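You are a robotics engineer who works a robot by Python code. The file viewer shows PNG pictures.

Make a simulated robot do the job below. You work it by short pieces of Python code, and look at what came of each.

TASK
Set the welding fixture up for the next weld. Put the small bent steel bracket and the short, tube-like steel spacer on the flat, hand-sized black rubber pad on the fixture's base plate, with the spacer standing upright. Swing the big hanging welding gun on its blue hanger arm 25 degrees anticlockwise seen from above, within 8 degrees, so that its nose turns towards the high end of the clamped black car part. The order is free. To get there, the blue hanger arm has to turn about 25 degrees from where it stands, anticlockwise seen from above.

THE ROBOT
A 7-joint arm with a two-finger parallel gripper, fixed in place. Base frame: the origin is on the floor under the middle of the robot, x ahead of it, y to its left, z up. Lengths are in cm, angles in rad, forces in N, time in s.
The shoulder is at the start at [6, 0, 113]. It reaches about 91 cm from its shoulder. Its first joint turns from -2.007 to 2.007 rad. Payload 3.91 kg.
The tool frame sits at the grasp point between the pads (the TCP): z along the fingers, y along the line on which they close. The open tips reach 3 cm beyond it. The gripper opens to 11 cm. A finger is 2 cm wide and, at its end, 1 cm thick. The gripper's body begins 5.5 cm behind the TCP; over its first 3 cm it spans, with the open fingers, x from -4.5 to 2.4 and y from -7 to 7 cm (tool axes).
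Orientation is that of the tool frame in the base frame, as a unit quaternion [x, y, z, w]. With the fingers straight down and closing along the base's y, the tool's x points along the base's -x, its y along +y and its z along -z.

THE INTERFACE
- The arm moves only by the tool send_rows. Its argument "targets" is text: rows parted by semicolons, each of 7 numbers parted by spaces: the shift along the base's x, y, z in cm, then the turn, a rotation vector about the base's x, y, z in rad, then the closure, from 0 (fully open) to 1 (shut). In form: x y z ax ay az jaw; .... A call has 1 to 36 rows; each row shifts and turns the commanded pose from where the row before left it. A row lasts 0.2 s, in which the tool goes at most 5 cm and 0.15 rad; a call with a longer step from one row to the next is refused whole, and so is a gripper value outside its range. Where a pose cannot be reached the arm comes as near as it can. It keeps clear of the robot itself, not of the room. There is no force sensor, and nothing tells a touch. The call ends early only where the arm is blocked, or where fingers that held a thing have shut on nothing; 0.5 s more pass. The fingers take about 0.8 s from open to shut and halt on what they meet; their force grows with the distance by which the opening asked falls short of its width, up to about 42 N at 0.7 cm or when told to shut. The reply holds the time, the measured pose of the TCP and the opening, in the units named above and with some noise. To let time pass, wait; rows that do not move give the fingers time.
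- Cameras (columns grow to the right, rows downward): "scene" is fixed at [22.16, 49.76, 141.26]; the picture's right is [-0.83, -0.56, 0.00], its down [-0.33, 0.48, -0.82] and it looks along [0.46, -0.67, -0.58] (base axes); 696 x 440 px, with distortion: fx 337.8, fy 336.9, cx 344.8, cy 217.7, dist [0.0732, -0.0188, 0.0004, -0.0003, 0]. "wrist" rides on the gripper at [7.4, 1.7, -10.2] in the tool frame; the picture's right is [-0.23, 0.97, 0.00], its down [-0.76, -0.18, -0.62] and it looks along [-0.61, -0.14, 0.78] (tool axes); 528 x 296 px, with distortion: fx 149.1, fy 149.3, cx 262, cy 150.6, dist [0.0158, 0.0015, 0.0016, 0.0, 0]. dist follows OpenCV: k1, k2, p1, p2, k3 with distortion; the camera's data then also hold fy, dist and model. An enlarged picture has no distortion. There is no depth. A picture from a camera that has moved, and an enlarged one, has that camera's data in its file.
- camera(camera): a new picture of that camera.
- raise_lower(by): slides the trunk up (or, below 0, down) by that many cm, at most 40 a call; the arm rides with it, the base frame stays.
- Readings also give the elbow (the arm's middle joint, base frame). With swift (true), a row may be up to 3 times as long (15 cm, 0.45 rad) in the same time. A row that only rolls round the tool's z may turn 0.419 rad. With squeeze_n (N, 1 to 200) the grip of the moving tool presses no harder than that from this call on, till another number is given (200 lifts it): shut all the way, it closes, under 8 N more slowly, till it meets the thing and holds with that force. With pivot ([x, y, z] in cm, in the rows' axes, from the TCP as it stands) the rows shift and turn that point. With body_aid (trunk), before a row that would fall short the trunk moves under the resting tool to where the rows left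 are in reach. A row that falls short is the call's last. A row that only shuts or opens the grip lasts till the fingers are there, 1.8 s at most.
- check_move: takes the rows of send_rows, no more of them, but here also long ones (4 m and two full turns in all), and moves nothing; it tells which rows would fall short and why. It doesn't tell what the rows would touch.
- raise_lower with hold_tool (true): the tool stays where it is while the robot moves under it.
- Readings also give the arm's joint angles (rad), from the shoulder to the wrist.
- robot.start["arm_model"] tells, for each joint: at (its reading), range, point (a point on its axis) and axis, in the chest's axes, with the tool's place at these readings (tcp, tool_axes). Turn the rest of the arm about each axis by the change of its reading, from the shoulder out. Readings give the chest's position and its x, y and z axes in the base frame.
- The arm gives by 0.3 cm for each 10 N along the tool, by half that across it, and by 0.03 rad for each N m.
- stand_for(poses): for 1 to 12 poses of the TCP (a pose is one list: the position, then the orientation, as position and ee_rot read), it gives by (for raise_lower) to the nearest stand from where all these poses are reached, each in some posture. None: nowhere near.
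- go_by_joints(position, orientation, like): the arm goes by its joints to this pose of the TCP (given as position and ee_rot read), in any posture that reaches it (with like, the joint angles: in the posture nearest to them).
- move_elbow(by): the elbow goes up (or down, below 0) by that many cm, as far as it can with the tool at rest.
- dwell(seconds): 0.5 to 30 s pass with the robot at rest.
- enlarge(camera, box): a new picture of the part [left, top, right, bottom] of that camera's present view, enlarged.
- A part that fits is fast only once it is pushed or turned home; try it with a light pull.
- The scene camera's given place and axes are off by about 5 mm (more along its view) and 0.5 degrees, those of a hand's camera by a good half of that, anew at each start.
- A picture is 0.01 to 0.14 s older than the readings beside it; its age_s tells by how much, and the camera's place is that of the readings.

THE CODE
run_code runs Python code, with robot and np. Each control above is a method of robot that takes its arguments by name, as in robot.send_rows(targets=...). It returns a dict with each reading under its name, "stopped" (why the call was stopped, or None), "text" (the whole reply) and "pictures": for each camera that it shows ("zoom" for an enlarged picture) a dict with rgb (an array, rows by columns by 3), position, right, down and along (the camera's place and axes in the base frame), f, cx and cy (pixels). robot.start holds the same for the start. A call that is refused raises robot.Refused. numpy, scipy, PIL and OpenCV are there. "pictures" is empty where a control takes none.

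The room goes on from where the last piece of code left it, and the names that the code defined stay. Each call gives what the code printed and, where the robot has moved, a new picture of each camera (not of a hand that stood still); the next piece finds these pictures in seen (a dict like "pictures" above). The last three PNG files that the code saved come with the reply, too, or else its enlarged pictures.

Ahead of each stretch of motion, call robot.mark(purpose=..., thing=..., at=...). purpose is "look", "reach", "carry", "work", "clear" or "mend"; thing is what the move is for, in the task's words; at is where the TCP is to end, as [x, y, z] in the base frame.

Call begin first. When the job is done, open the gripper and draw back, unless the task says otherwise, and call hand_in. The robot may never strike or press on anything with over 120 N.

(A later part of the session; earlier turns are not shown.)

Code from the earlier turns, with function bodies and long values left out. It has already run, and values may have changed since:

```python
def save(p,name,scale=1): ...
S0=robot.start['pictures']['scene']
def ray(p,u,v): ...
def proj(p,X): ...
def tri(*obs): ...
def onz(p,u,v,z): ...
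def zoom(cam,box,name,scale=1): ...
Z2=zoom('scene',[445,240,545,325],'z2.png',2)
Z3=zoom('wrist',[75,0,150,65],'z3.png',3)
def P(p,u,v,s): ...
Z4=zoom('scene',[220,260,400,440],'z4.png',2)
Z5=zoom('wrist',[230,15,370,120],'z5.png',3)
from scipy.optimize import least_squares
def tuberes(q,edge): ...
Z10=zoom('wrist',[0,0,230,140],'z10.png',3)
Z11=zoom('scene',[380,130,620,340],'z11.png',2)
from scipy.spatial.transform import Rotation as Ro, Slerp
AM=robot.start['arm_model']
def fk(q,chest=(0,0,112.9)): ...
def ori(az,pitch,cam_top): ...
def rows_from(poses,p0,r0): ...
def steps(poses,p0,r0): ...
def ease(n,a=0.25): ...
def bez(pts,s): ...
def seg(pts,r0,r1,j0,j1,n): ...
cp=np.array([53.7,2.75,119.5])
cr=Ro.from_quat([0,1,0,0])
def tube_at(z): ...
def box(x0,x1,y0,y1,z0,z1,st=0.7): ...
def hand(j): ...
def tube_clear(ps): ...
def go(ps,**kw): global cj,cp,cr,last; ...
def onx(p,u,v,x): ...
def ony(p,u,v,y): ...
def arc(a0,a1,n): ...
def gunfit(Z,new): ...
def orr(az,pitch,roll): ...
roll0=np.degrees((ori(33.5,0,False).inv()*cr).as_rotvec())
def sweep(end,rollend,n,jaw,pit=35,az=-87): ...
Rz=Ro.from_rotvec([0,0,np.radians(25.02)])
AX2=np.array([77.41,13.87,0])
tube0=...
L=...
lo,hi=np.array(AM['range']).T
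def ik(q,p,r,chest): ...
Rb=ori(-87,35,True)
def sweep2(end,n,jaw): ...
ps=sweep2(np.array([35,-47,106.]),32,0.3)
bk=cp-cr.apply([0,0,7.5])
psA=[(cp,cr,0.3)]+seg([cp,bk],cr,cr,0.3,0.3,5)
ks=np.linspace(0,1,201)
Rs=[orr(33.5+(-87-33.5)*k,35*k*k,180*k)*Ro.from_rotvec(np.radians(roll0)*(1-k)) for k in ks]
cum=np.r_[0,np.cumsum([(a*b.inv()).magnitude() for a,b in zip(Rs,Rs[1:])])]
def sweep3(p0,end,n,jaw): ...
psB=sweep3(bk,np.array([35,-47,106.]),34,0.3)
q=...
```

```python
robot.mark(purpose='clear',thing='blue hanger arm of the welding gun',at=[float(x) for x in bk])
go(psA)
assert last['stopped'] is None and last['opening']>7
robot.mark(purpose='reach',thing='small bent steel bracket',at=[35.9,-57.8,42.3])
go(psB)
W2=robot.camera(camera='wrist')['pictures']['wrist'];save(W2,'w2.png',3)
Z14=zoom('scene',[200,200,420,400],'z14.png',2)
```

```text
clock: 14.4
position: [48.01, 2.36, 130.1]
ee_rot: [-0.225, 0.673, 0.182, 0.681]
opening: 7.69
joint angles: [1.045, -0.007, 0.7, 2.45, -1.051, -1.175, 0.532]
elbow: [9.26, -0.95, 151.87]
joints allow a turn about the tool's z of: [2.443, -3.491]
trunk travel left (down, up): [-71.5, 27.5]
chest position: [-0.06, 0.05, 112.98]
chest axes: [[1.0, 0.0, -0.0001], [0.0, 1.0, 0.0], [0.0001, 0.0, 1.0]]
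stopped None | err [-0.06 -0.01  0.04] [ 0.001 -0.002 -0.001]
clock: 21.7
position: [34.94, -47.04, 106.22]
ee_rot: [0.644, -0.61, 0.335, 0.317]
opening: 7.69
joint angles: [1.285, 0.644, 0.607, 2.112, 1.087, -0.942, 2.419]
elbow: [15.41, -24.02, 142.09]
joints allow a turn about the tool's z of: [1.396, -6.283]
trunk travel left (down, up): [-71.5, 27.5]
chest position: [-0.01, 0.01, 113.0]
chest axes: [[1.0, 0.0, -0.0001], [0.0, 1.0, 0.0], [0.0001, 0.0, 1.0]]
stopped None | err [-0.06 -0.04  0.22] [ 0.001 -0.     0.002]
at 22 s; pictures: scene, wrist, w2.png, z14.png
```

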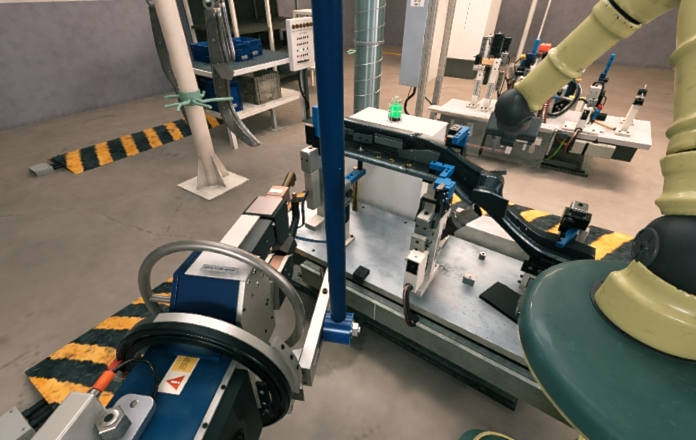

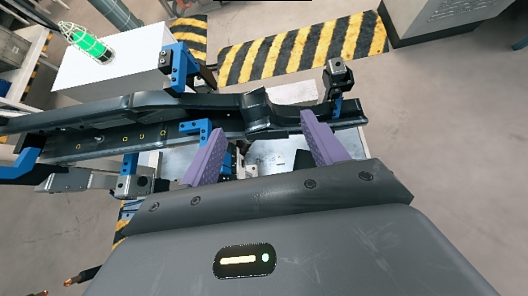

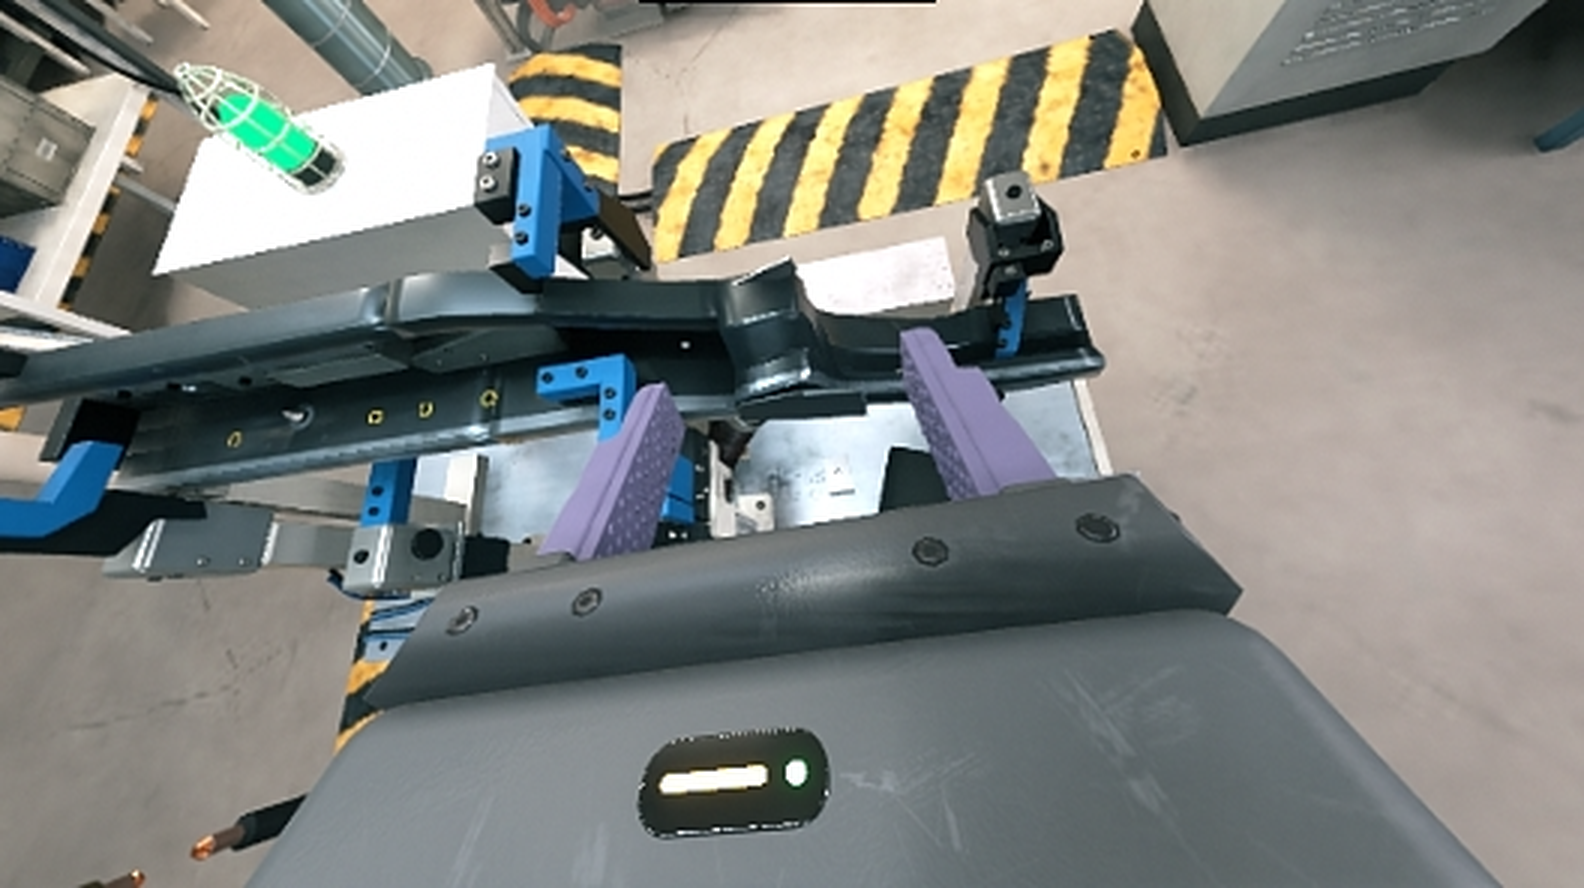

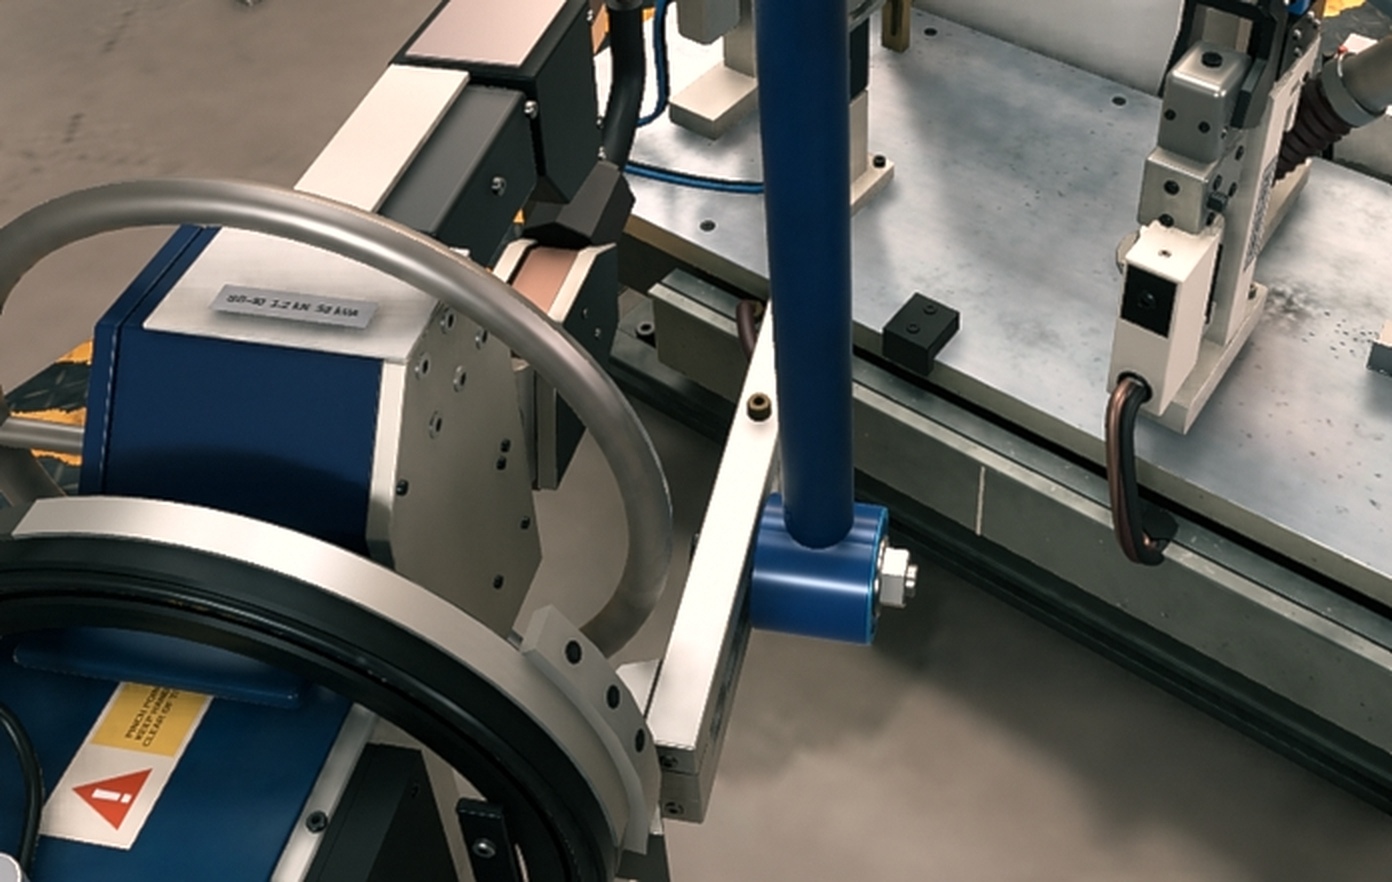

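```python
Z15=zoom('wrist',[215,85,385,180],'z15.png',3)
last=robot.raise_lower(by=-40);print(last['text']);cp=cp+[0,0,-40]
W3=robot.camera(camera='wrist')['pictures']['wrist'];save(W3,'w3.png',3)
```

```text
clock: 26.9
position: [34.98, -46.97, 66.11]
ee_rot: [0.644, -0.61, 0.335, 0.319]
opening: 7.69
joint angles: [1.293, 0.642, 0.62, 2.11, 1.089, -0.946, 2.409]
elbow: [15.28, -24.31, 102.37]
trunk travel left (down, up): [-31.5, 67.5]
chest position: [-0.01, -0.04, 72.79]
chest axes: [[1.0, 0.0, -0.0001], [0.0, 1.0, 0.0], [0.0001, 0.0, 1.0]]
at 27 s; pictures: scene, wrist, z15.png, w3.png
```

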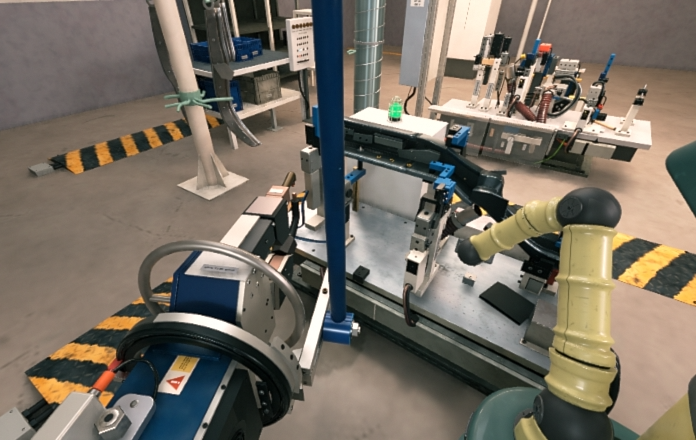

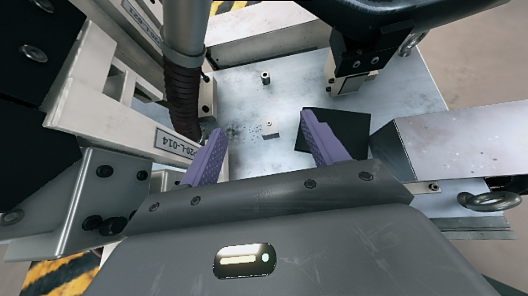

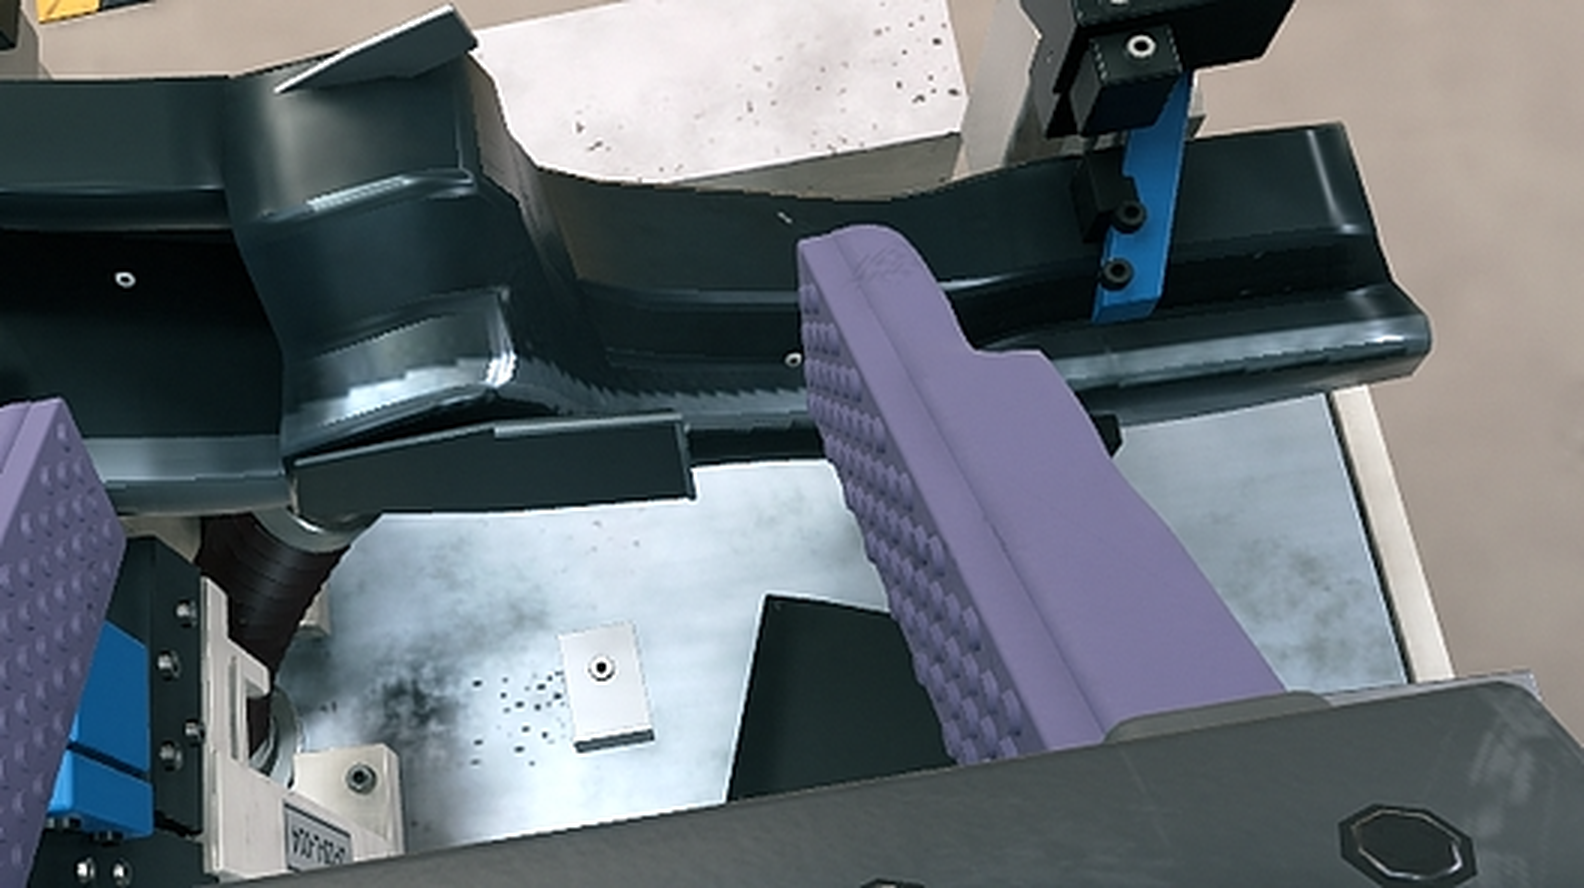

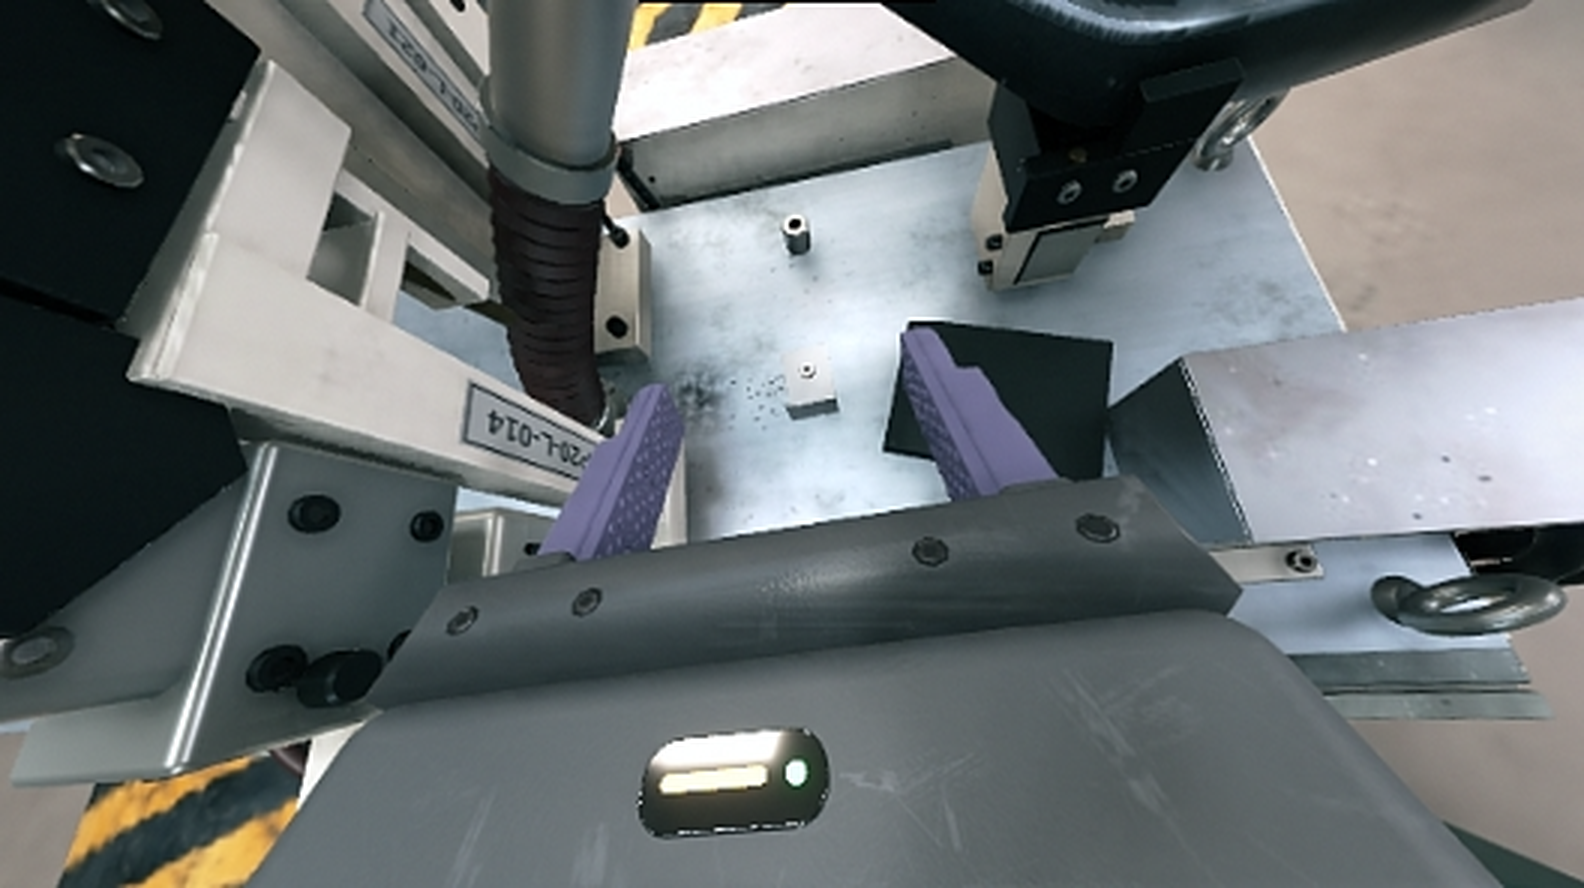

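```python
Z16=zoom('scene',[455,260,585,360],'z16.png',2)
Z17=zoom('wrist',[290,70,470,205],'z17.png',3)
Z18=zoom('wrist',[235,62,310,146],'z18.png',3)
```

```text
at 27 s; pictures: z16.png, z17.png, z18.png
```

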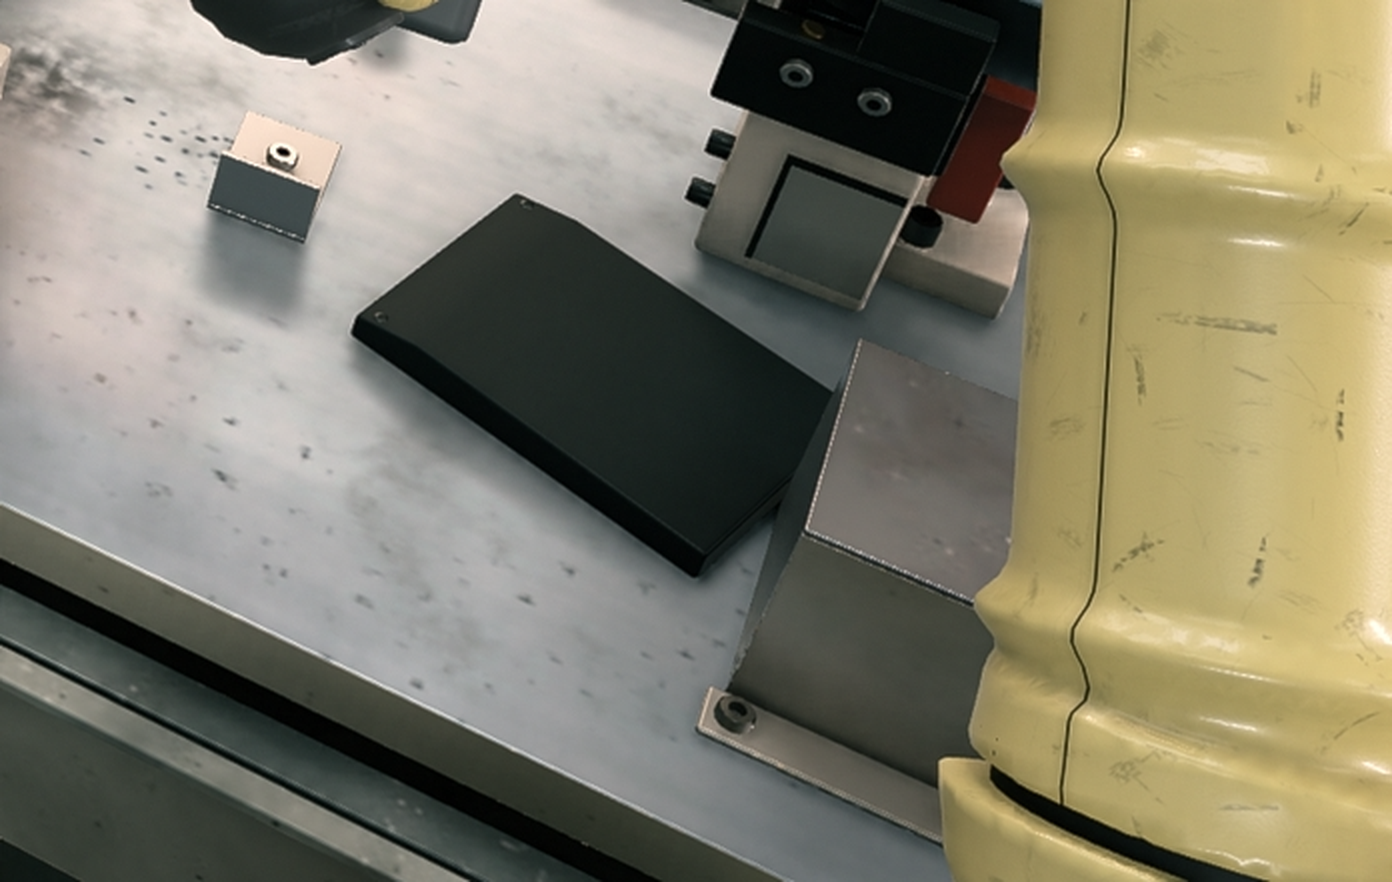

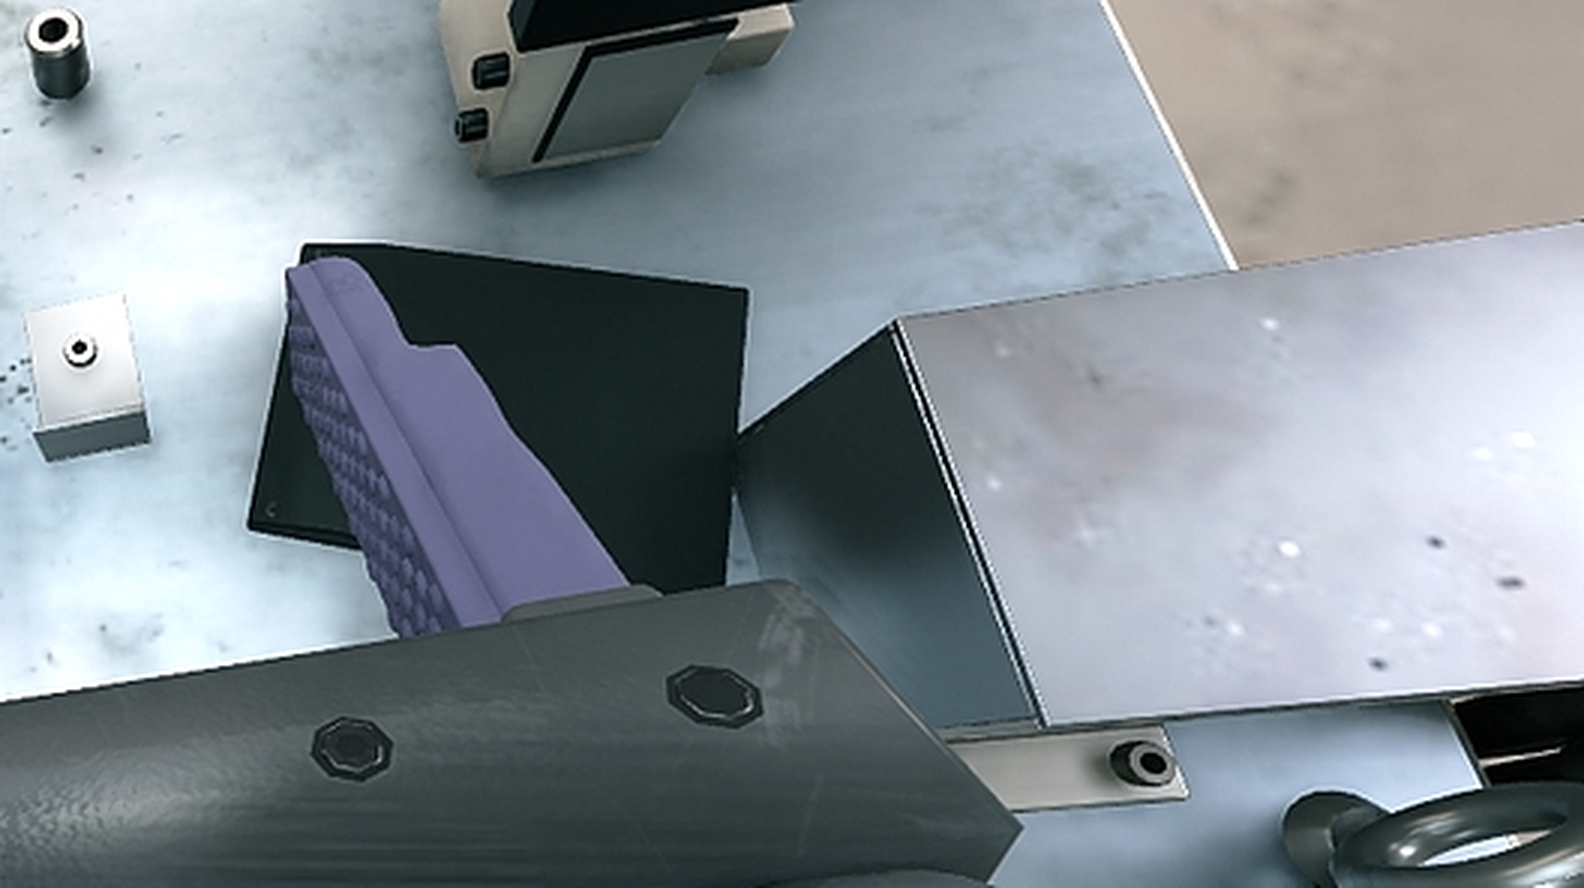

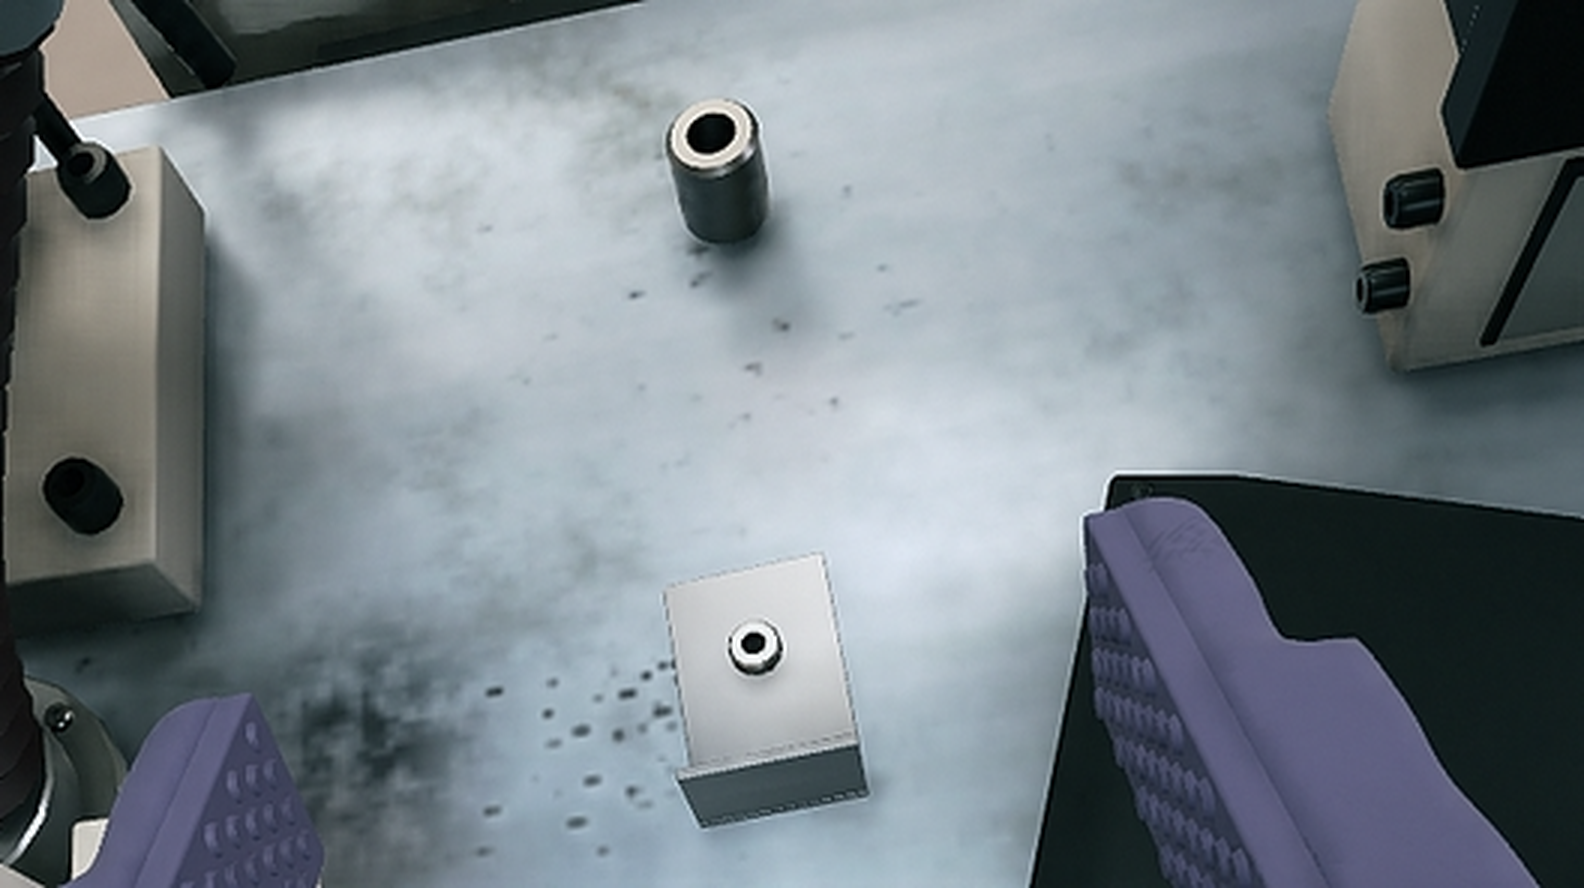

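```python
T={'spacer top':((584,143),(495,692),(710,132)),'nut':((455,379),(898,593),(753,642)),
'br top L':((384,381),(998,629),(678,775)),'br top R':((498,421),(892,476),(857,738)),'br bot L':((366,444),(1064,621),(702,828)),'br bot R':((479,485),(968,474),(869,796)),
'br far L':((413,332),(906,686),(665,588)),'br far R':((523,371),(801,544),(822,552)),'pad screw1':((740,440),(576,237),(1143,490)),'spot4':((274,318),(1060,821),(494,691))}
for k,(a,b,c) in T.items(): print(k,tri(P(Z2,*a,2),P(Z3,*b,3),P(Z18,*c,3)),tri(P(Z3,*b,3),P(Z18,*c,3)))
print('box top far',tri(P(Z16,860,340,2),P(Z17,897,319,3)),'near',tri(P(Z16,806,530,2),P(Z17,1044,726,3)))
print('post screw',tri(P(Z16,796,73,2),P(W3,1070,191,3)),'post blk corner',tri(P(Z16,711,95,2),P(Z17,519,51,3)))
print('pad corners',[onz(*P(Z16,u,v,2),40.8) for u,v in[(706,555),(580,221),(420,347)]],onz(*P(Z17,748,290,3),40.8),onz(*P(Z17,385,244,3),40.8),onz(*P(Z16,697,578,2),39.1))
print('pad edge z',ony(*P(Z16,705,556,2),onz(*P(Z16,697,578,2),39.1)[1]))
print('suction collar',tri(P(Z11,530,378,2),P(Z10,655,512,3),P(W3,552,150,3)))
print('suction hose',tri(P(Z11,490,425,2),P(W3,548,270,3)))
print('car front edge',[onz(*P(Z15,u,v,3),z) for u,v,z in[(690,428,70),(800,418,66),(1120,425,62),(1420,372,62)]])
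print('car lower silhouette W3',[[ony(*P(W3,u,v,3),y) for y in(-63,-66)] for u,v in[(885,3),(945,45),(1000,82)]])
print('post foot L',onz(*P(Z18,200,608,3),39.1),onz(*P(Z18,205,215,3),39.1))
print('spacer dia',np.linalg.norm(onz(*P(Z18,668,150,3),42.1)-onz(*P(Z18,762,135,3),42.1)), 'bottom front',onz(*P(Z18,727,243,3),39.1))
```

```text
spacer top (array([ 35.78, -76.3 ,  43.25]), [0.22, 0.4, 0.42]) (array([ 35.91, -74.26,  45.51]), [0.32, 0.32])
nut (array([ 36.25, -61.91,  41.21]), [0.29, 0.33, 0.32]) (array([ 36.37, -60.74,  43.25]), [0.05, 0.05])
br top L (array([ 38.13, -57.46,  43.76]), [0.3, 0.32, 0.28]) (array([ 38.19, -56.75,  45.2 ]), [0.06, 0.06])
br top R (array([ 33.82, -57.75,  43.75]), [0.26, 0.29, 0.31]) (array([ 34.02, -56.8 ,  45.56]), [0.03, 0.03])
br bot L (array([ 38.13, -57.32,  40.47]), [0.33, 0.36, 0.29]) (array([ 38.2 , -56.6 ,  42.05]), [0.07, 0.07])
br bot R (array([ 33.82, -57.58,  40.42]), [0.28, 0.28, 0.3]) (array([ 34.03, -56.76,  42.09]), [0.0, 0.0])
br far L (array([ 38.54, -64.16,  40.7 ]), [0.28, 0.33, 0.29]) (array([ 38.58, -63.1 ,  42.45]), [0.12, 0.12])
br far R (array([ 34.24, -64.6 ,  40.53]), [0.27, 0.34, 0.36]) (array([ 34.46, -62.89,  43.21]), [0.06, 0.06])
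pad screw1 (array([ 26.04, -64.51,  41.33]), [0.2, 0.34, 0.41]) (array([ 26.94, -61.86,  45.28]), [0.14, 0.14])
spot4 (array([ 43.42, -61.88,  40.7 ]), [0.3, 0.34, 0.23]) (array([ 43.35, -61.25,  41.92]), [0.12, 0.12])
box top far (array([ 12.86, -54.68,  49.48]), [0.24, 0.24]) near (array([ 12.9 , -43.5 ,  49.58]), [0.3, 0.3])
post screw (array([ 18.07, -65.11,  52.93]), [0.17, 0.17]) post blk corner (array([ 20.76, -65.3 ,  50.02]), [0.25, 0.25])
pad corners [array([ 14.85, -49.15,  40.8 ]), array([ 23.59, -65.33,  40.8 ]), array([ 27.48, -53.72,  40.8 ])] [ 11.46 -60.01  40.8 ] [ 23.79 -64.4   40.8 ] [ 14.78 -49.42  39.1 ]
pad edge z [ 14.84 -49.42  40.45]
suction collar (array([ 46.98, -65.99,  62.25]), [0.46, 0.25, 0.24])
suction hose (array([ 48.94, -61.22,  59.19]), [0.02, 0.02])
car front edge [array([ 31.3 , -63.14,  70.  ]), array([ 26.95, -64.57,  66.  ]), array([ 14.29, -63.95,  62.  ]), array([  3.17, -64.4 ,  62.  ])]
car lower silhouette W3 [[array([ 30.01, -63.  ,  66.19]), array([ 29.56, -66.  ,  64.42])], [array([ 27.62, -63.  ,  64.28]), array([ 26.81, -66.  ,  62.22])], [array([ 25.05, -63.  ,  62.27]), array([ 23.85, -66.  ,  59.9 ])]]
post foot L [ 52.89 -66.7   39.1 ] [ 52.85 -80.75  39.1 ]
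spacer dia 2.6542418879973977 bottom front [ 36.31 -75.81  39.1 ]
at 27 s; pictures: none, as the robot has not moved
```

```python
last=robot.raise_lower(by=-14);print(last['text']);cp=cp+[0,0,-14]
W4=robot.camera(camera='wrist')['pictures']['wrist'];save(W4,'w4.png',3)
u=proj(W4,[[36,-76.5,43],[36,-58,39.5]]);print(u)
c=u.mean(0);h=(u[1,1]-u[0,1])/2+12
Z19=zoom('wrist',[int(c[0]-h),int(c[1]-h),int(c[0]+h),int(c[1]+h)],'z19.png',3)
Z20=zoom('wrist',[290,30,500,180],'z20.png',3)
```

```text
clock: 29.2
position: [35.05, -47.05, 52.16]
ee_rot: [0.644, -0.61, 0.335, 0.319]
opening: 7.69
joint angles: [1.295, 0.646, 0.621, 2.11, 1.089, -0.948, 2.409]
elbow: [15.1, -24.31, 88.19]
trunk travel left (down, up): [-17.5, 81.5]
chest position: [-0.01, -0.07, 58.93]
chest axes: [[1.0, 0.0, -0.0001], [0.0, 1.0, 0.0001], [0.0001, -0.0001, 1.0]]
[[254.39421059  20.13353212]
 [265.11429514 111.63308488]]
at 29 s; pictures: scene, wrist, w4.png, z19.png, z20.png
```

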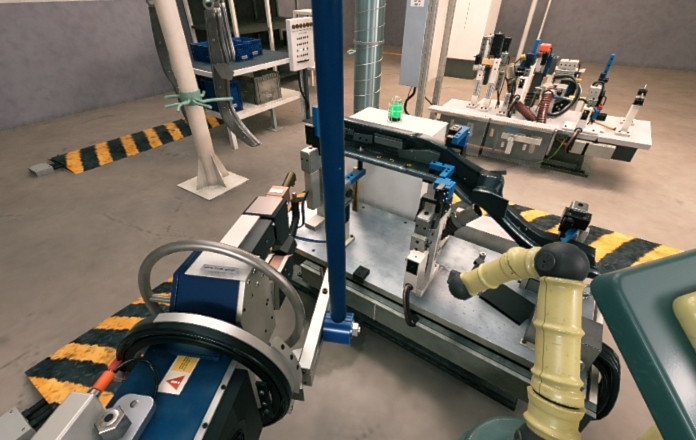

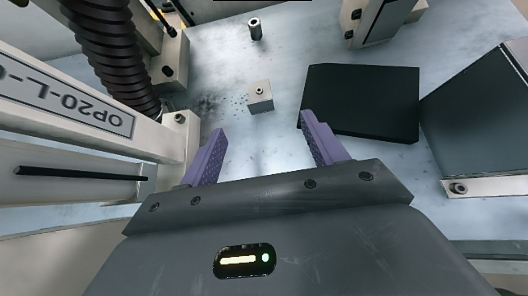

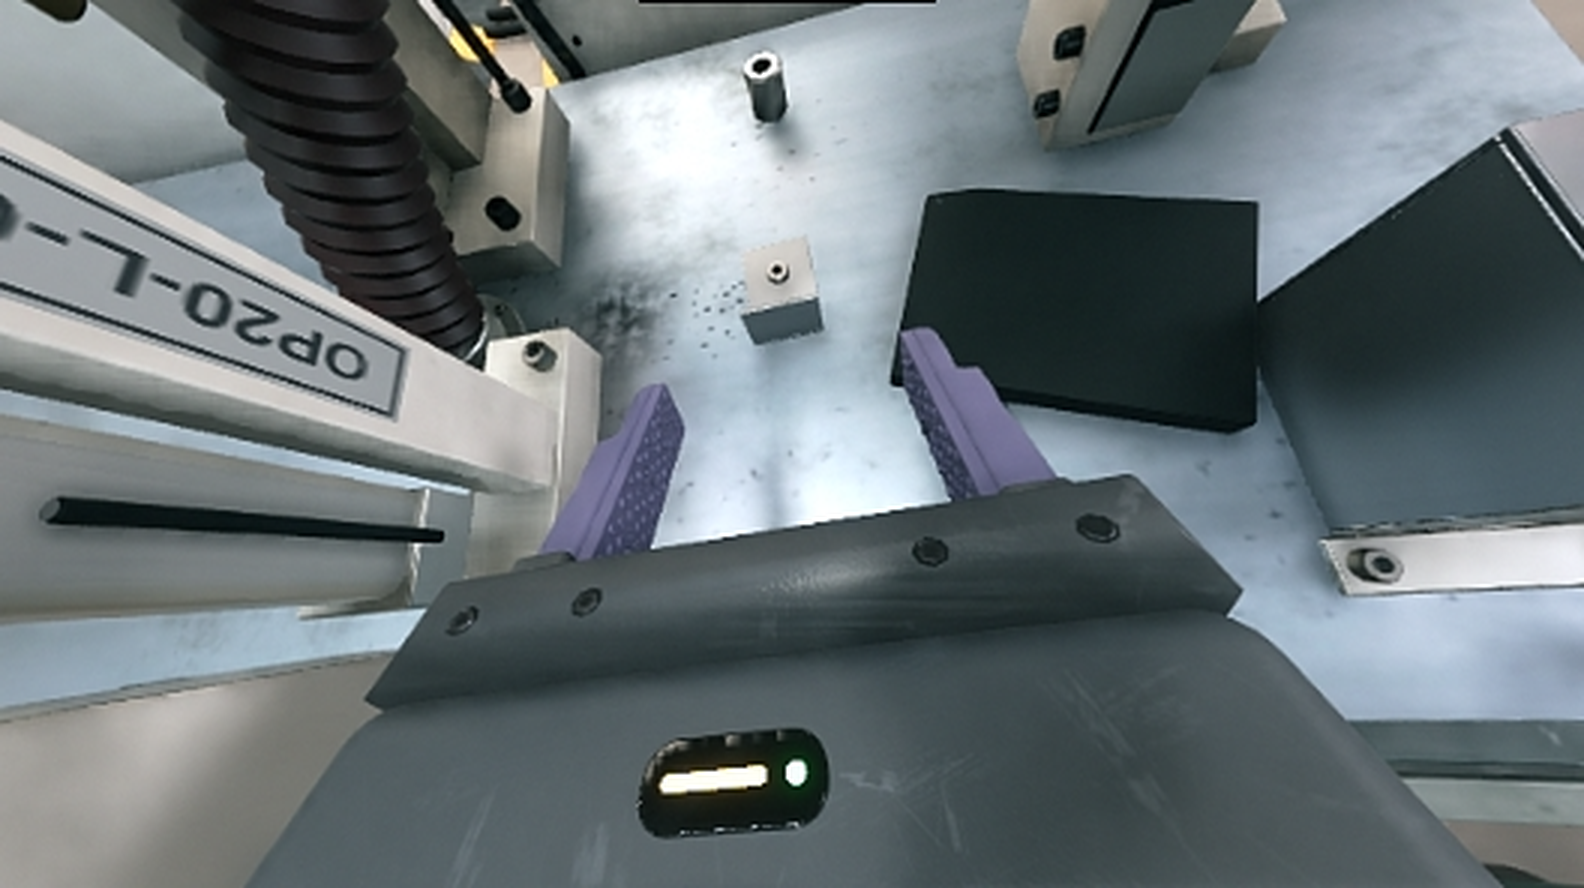

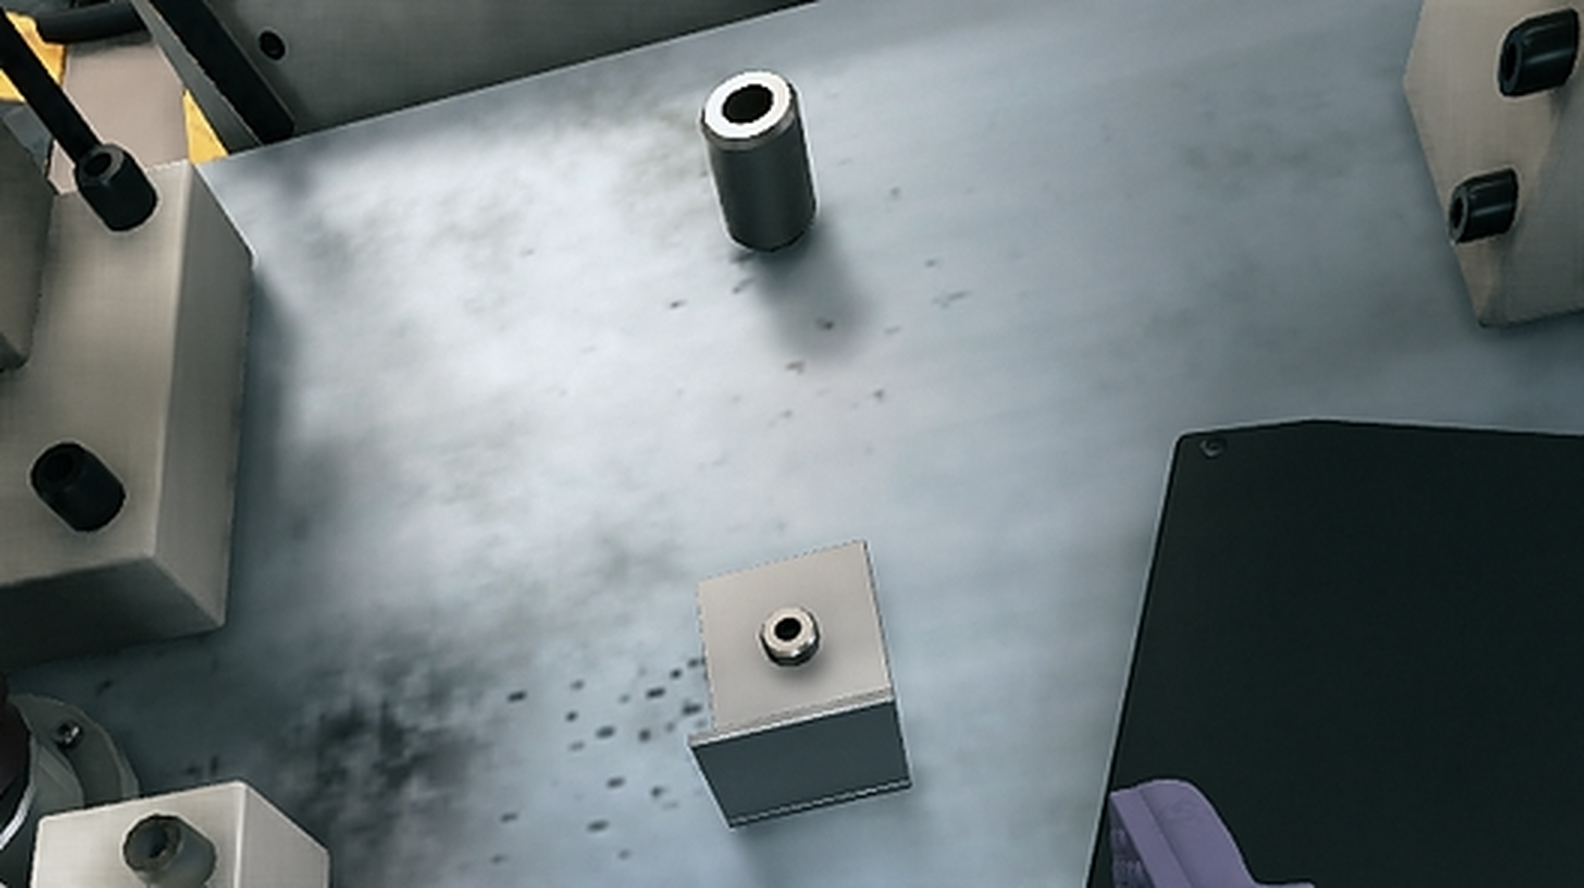

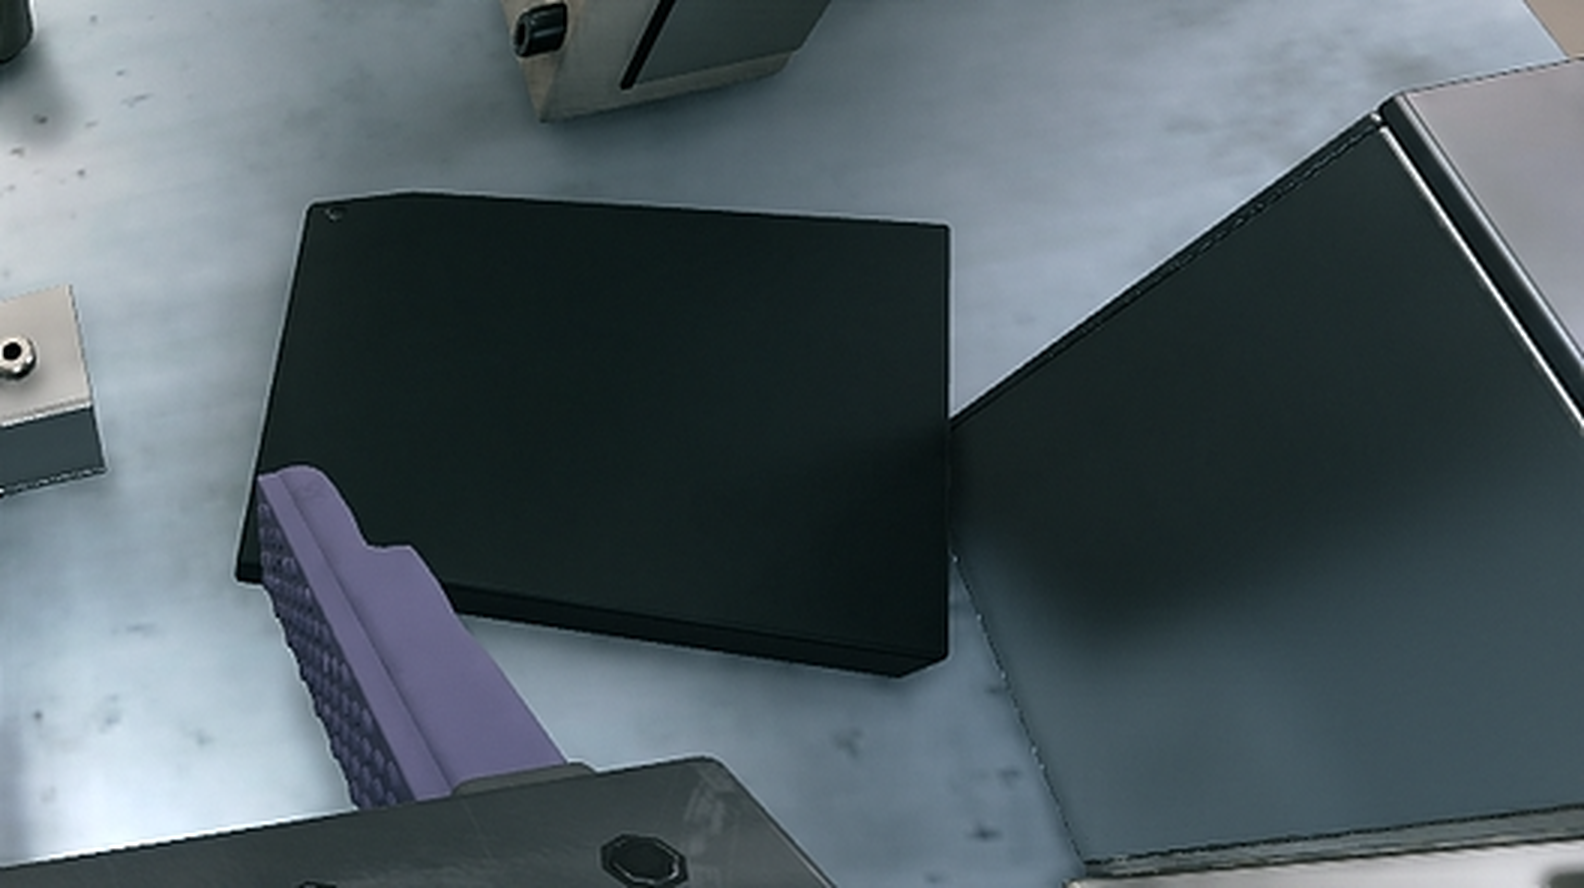

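```python
OBS={}
def add(k,*o): OBS.setdefault(k,[]).extend(o)
for k,(a,b,c) in T.items(): add(k,('s',P(Z2,*a,2)),('w0',P(Z3,*b,3)),('w3',P(Z18,*c,3)))
for k,v in {'spacer top':(748,103),'nut':(788,628),'br top L':(690,741),'br top R':(894,693),'br bot L':(731,828),'br bot R':(912,785),'br far L':(697,582),'br far R':(864,541),'pad screw1':(1213,445),'spot4':(516,696)}.items(): add(k,('w4',P(Z19,*v,3)))
for k,v in {'nut':(601,667),'br far L':(559,634),'br far R':(633,622),'spot4':(477,683),'br bot R':(654,741),'br bot L':(578,752)}.items(): add(k,('w2',P(Z15,*v,3)))
add('rivet',('s',P(Z11,565,205,2)),('w0',P(Z10,359,637,3)),('w2',P(Z15,125,279,3)))
add('rivet low1',('s',P(Z11,785,411,2)),('w0',P(Z10,179,105,3)),('w2',P(Z15,793,359,3)))
add('spotA',('s',P(Z2,568,265,2)),('w0',P(Z3,636,612,3)),('w3',P(Z18,783,326,3)),('w4',P(Z19,827,324,3)))
add('spotB',('s',P(Z2,482,200,2)),('w0',P(Z3,689,760,3)),('w3',P(Z18,635,294,3)),('w4',P(Z19,675,304,3)))
add('pad kink',('s',P(Z2,803,462,2)),('w0',P(Z3,513,148,3)),('w3',P(Z18,1240,475,3)),('w4',P(Z19,1314,420,3)))
add('pad far R',('w3',P(Z17,748,290,3)),('w4',P(Z20,949,227,3)))
add('pad near R top',('s',P(Z16,705,557,2)),('w4',P(Z20,947,657,3)))
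add('pad near R bot',('s',P(Z16,697,578,2)),('w4',P(Z20,900,678,3)))
add('pad near L bot',('s',P(Z2,535,592,2)),('w0',P(Z3,995,314,3)),('w3',P(Z17,247,529,3)),('w4',P(Z20,235,579,3)))
add('box far',('s',P(Z16,860,340,2)),('w3',P(Z17,899,319,3)),('w4',P(Z20,1398,95,3)))
add('box near',('s',P(Z16,806,530,2)),('w3',P(Z17,1044,726,3)))
add('box bolt',('s',P(Z16,736,708,2)),('w4',P(W4,1383,565,3)))
add('foot bolt',('w2',P(Z15,358,777,3)),('w4',P(Z19,154,846,3)))
add('post screw',('s',P(Z16,796,73,2)),('w3',P(W3,1070,191,3)))
add('post blk',('s',P(Z16,711,95,2)),('w3',P(Z17,519,51,3)))
for k,(a,b) in {'rail bolt':((870,161),(347,542)),'pivot':((505,212),(697,783)),'scr1':((181,263),(1293,769)),'scr2':((372,386),(965,667)),'scr3':((439,329),(867,686))}.items(): add(k,('s',P(Z4,*a,2)),('w0',P(Z5,*b,3)))
add('cyl top',('s',P(Z11,406,350,2)),('w0',P(Z10,856,600,3)))
add('blue a',('s',P(Z11,437,135,2)),('w0',P(Z10,528,851,3)),('w2',P(W2,545,377,3)))
def camfix(p,e,e2=None):
    M=np.stack([p['right'],p['down'],p['along']],1);pos=np.array(p['position'])+M@e[:3];M=M@Ro.from_rotvec(e[3:]).as_matrix()
    if e2 is not None: pos=pos+e2[:3];M=Ro.from_rotvec(e2[3:]).as_matrix()@M
    q=dict(p);q.update(position=pos,right=M[:,0],down=M[:,1],along=M[:,2]);return q
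def ba():
    keys=list(OBS);views=sorted({v for o in OBS.values() for v,_ in o if v!='s'});nv=len(views)
    X0=np.array([tri(*[o for _,o in OBS[k]])[0] for k in keys])
    D=[]
    for i,k in enumerate(keys):
        for v,(p,a,b) in OBS[k]:
            M=np.stack([p['right'],p['down'],p['along']],1);o,d=ray(p,a,b)
            D.append((i,v,M,o,np.linalg.solve(M,d),0.7/p['f']+0.0003))
    def f(x):
        X=x[12+6*nv:].reshape(-1,3);Rs=Ro.from_rotvec(x[:12+6*nv].reshape(-1,6)[:,3:]).as_matrix();ts=x[:12+6*nv].reshape(-1,6)[:,:3]
        r=[x[:3]/[.4,.4,.7],x[3:6]/0.007,x[6:9]/[.25,.25,.35],x[9:12]/0.004,(x[12:12+6*nv].reshape(-1,6)/[.06,.06,.06,.0015,.0015,.0015]).ravel()]
        for i,v,M,o,dc,sg in D:
            c=0 if v=='s' else 1;pos=o+M@ts[c];d=M@Rs[c]@dc
            if c: j=2+views.index(v);pos=pos+ts[j];d=Rs[j]@d
            w=X[i]-pos;r.append(np.cross(w/np.linalg.norm(w),d)/sg)
        zs=np.array([X[keys.index(k)][2] for k in('spot4','spotA','spotB','pad near R bot','pad near L bot','br bot L','br bot R')]);r.append((zs-zs.mean())/0.1)
        return np.concatenate(r)
    s=least_squares(f,np.r_[np.zeros(12+6*nv),X0.ravel()],x_scale='jac')
    sd=np.sqrt(np.diag(np.linalg.inv(s.jac.T@s.jac)))
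    print('cost',s.cost,'scene',s.x[:6].round(4),'wrist',s.x[6:12].round(4))
    X=dict(zip(keys,s.x[12+6*nv:].reshape(-1,3)))
    for k,e in zip(keys,sd[12+6*nv:].reshape(-1,3)): print(k,X[k].round(2),e.round(2))
    return s.x[:6],s.x[6:12],X
ES,EW,X=ba()
# fingers and body in the tool frame
Rt=Ro.from_quat(last['ee_rot']);pt=np.array(last['position'])
for nm,Wc in (('raw',W4),('fix',camfix(W4,EW))):
  for u,v,yy in[(901,333,3.85),(665,384,-3.85),(905,381,3.85),(685,430,-3.85)]:
    o,d=ray(*P(Wc,u,v,3));o=Rt.inv().apply(o-pt);d=Rt.inv().apply(d);print(nm,(o+d*(3-o[2])/d[2]).round(2))
  for u,v in[(1135,474),(449,583)]:
    o,d=ray(*P(Wc,u,v,3));o=Rt.inv().apply(o-pt);d=Rt.inv().apply(d);print(nm,'body',(o+d*(-5.5-o[2])/d[2]).round(2))
```

```text
cost 10.58145781734792 scene [-4.860e-02  6.550e-02  5.727e-01  2.000e-04  1.000e-04  2.000e-04] wrist [ 0.1725 -0.0146 -0.0653  0.0026  0.0045 -0.0015]
spacer top [ 35.85 -76.52  42.86] [0.18 0.39 0.42]
nut [ 36.29 -62.13  40.71] [0.17 0.25 0.39]
br top L [ 38.18 -57.64  43.31] [0.17 0.24 0.38]
br top R [ 33.84 -57.89  43.36] [0.17 0.25 0.39]
br bot L [ 38.17 -57.49  39.94] [0.17 0.21 0.35]
br bot R [ 33.82 -57.75  39.98] [0.17 0.21 0.35]
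br far L [ 38.59 -64.46  40.13] [0.17 0.26 0.39]
br far R [ 34.27 -64.71  40.17] [0.17 0.27 0.39]
pad screw1 [ 26.08 -64.34  41.34] [0.18 0.29 0.4 ]
spot4 [ 43.55 -62.25  39.96] [0.17 0.22 0.34]
rivet [ 48.21 -66.87  80.27] [0.2  0.29 0.37]
rivet low1 [ 26.39 -66.9   66.88] [0.19 0.3  0.4 ]
spotA [ 34.62 -72.15  39.95] [0.18 0.27 0.35]
spotB [ 38.78 -74.13  39.94] [0.18 0.27 0.35]
pad kink [ 23.84 -64.29  41.49] [0.19 0.28 0.39]
pad far R [ 11.38 -59.96  41.3 ] [0.41 0.37 0.56]
pad near R top [ 15.19 -48.53  41.3 ] [0.21 0.23 0.35]
pad near R bot [ 15.21 -48.51  39.94] [0.21 0.23 0.34]
pad near L bot [ 30.5  -53.62  39.95] [0.18 0.21 0.35]
box far [ 13.02 -54.49  49.84] [0.21 0.23 0.33]
box near [ 13.03 -43.49  49.79] [0.21 0.23 0.34]
box bolt [ 12.65 -42.23  40.83] [0.22 0.26 0.37]
foot bolt [ 49.91 -56.72  44.33] [0.24 0.23 0.38]
post screw [ 18.3  -64.56  53.46] [0.21 0.44 0.45]
post blk [ 20.91 -64.84  50.53] [0.2  0.34 0.41]
rail bolt [58.32 -3.4  70.92] [0.25 0.21 0.5 ]
pivot [72.64 10.02 70.31] [0.35 0.19 0.54]
scr1 [69.17 28.53 87.38] [0.33 0.24 0.44]
scr2 [69.17 22.1  72.07] [0.34 0.21 0.53]
scr3 [69.18 17.9  71.69] [0.33 0.2  0.53]
cyl top [ 53.03 -44.81  75.48] [0.26 0.67 0.63]
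blue a [ 59.22 -62.62  85.73] [0.24 0.4  0.38]
raw [1.06 3.83 3.  ]
raw [ 1.04 -3.97  3.  ]
raw [-0.67  3.84  3.  ]
raw [-0.89 -4.01  3.  ]
raw body [ 2.43  5.38 -5.5 ]
raw body [ 2.43 -5.32 -5.5 ]
fix [1.08 4.08 3.  ]
fix [ 1.05 -3.73  3.  ]
fix [-0.64  4.09  3.  ]
fix [-0.88 -3.76  3.  ]
fix body [ 2.42  5.63 -5.5 ]
fix body [ 2.41 -5.12 -5.5 ]
at 29 s; pictures: none, as the robot has not moved
```

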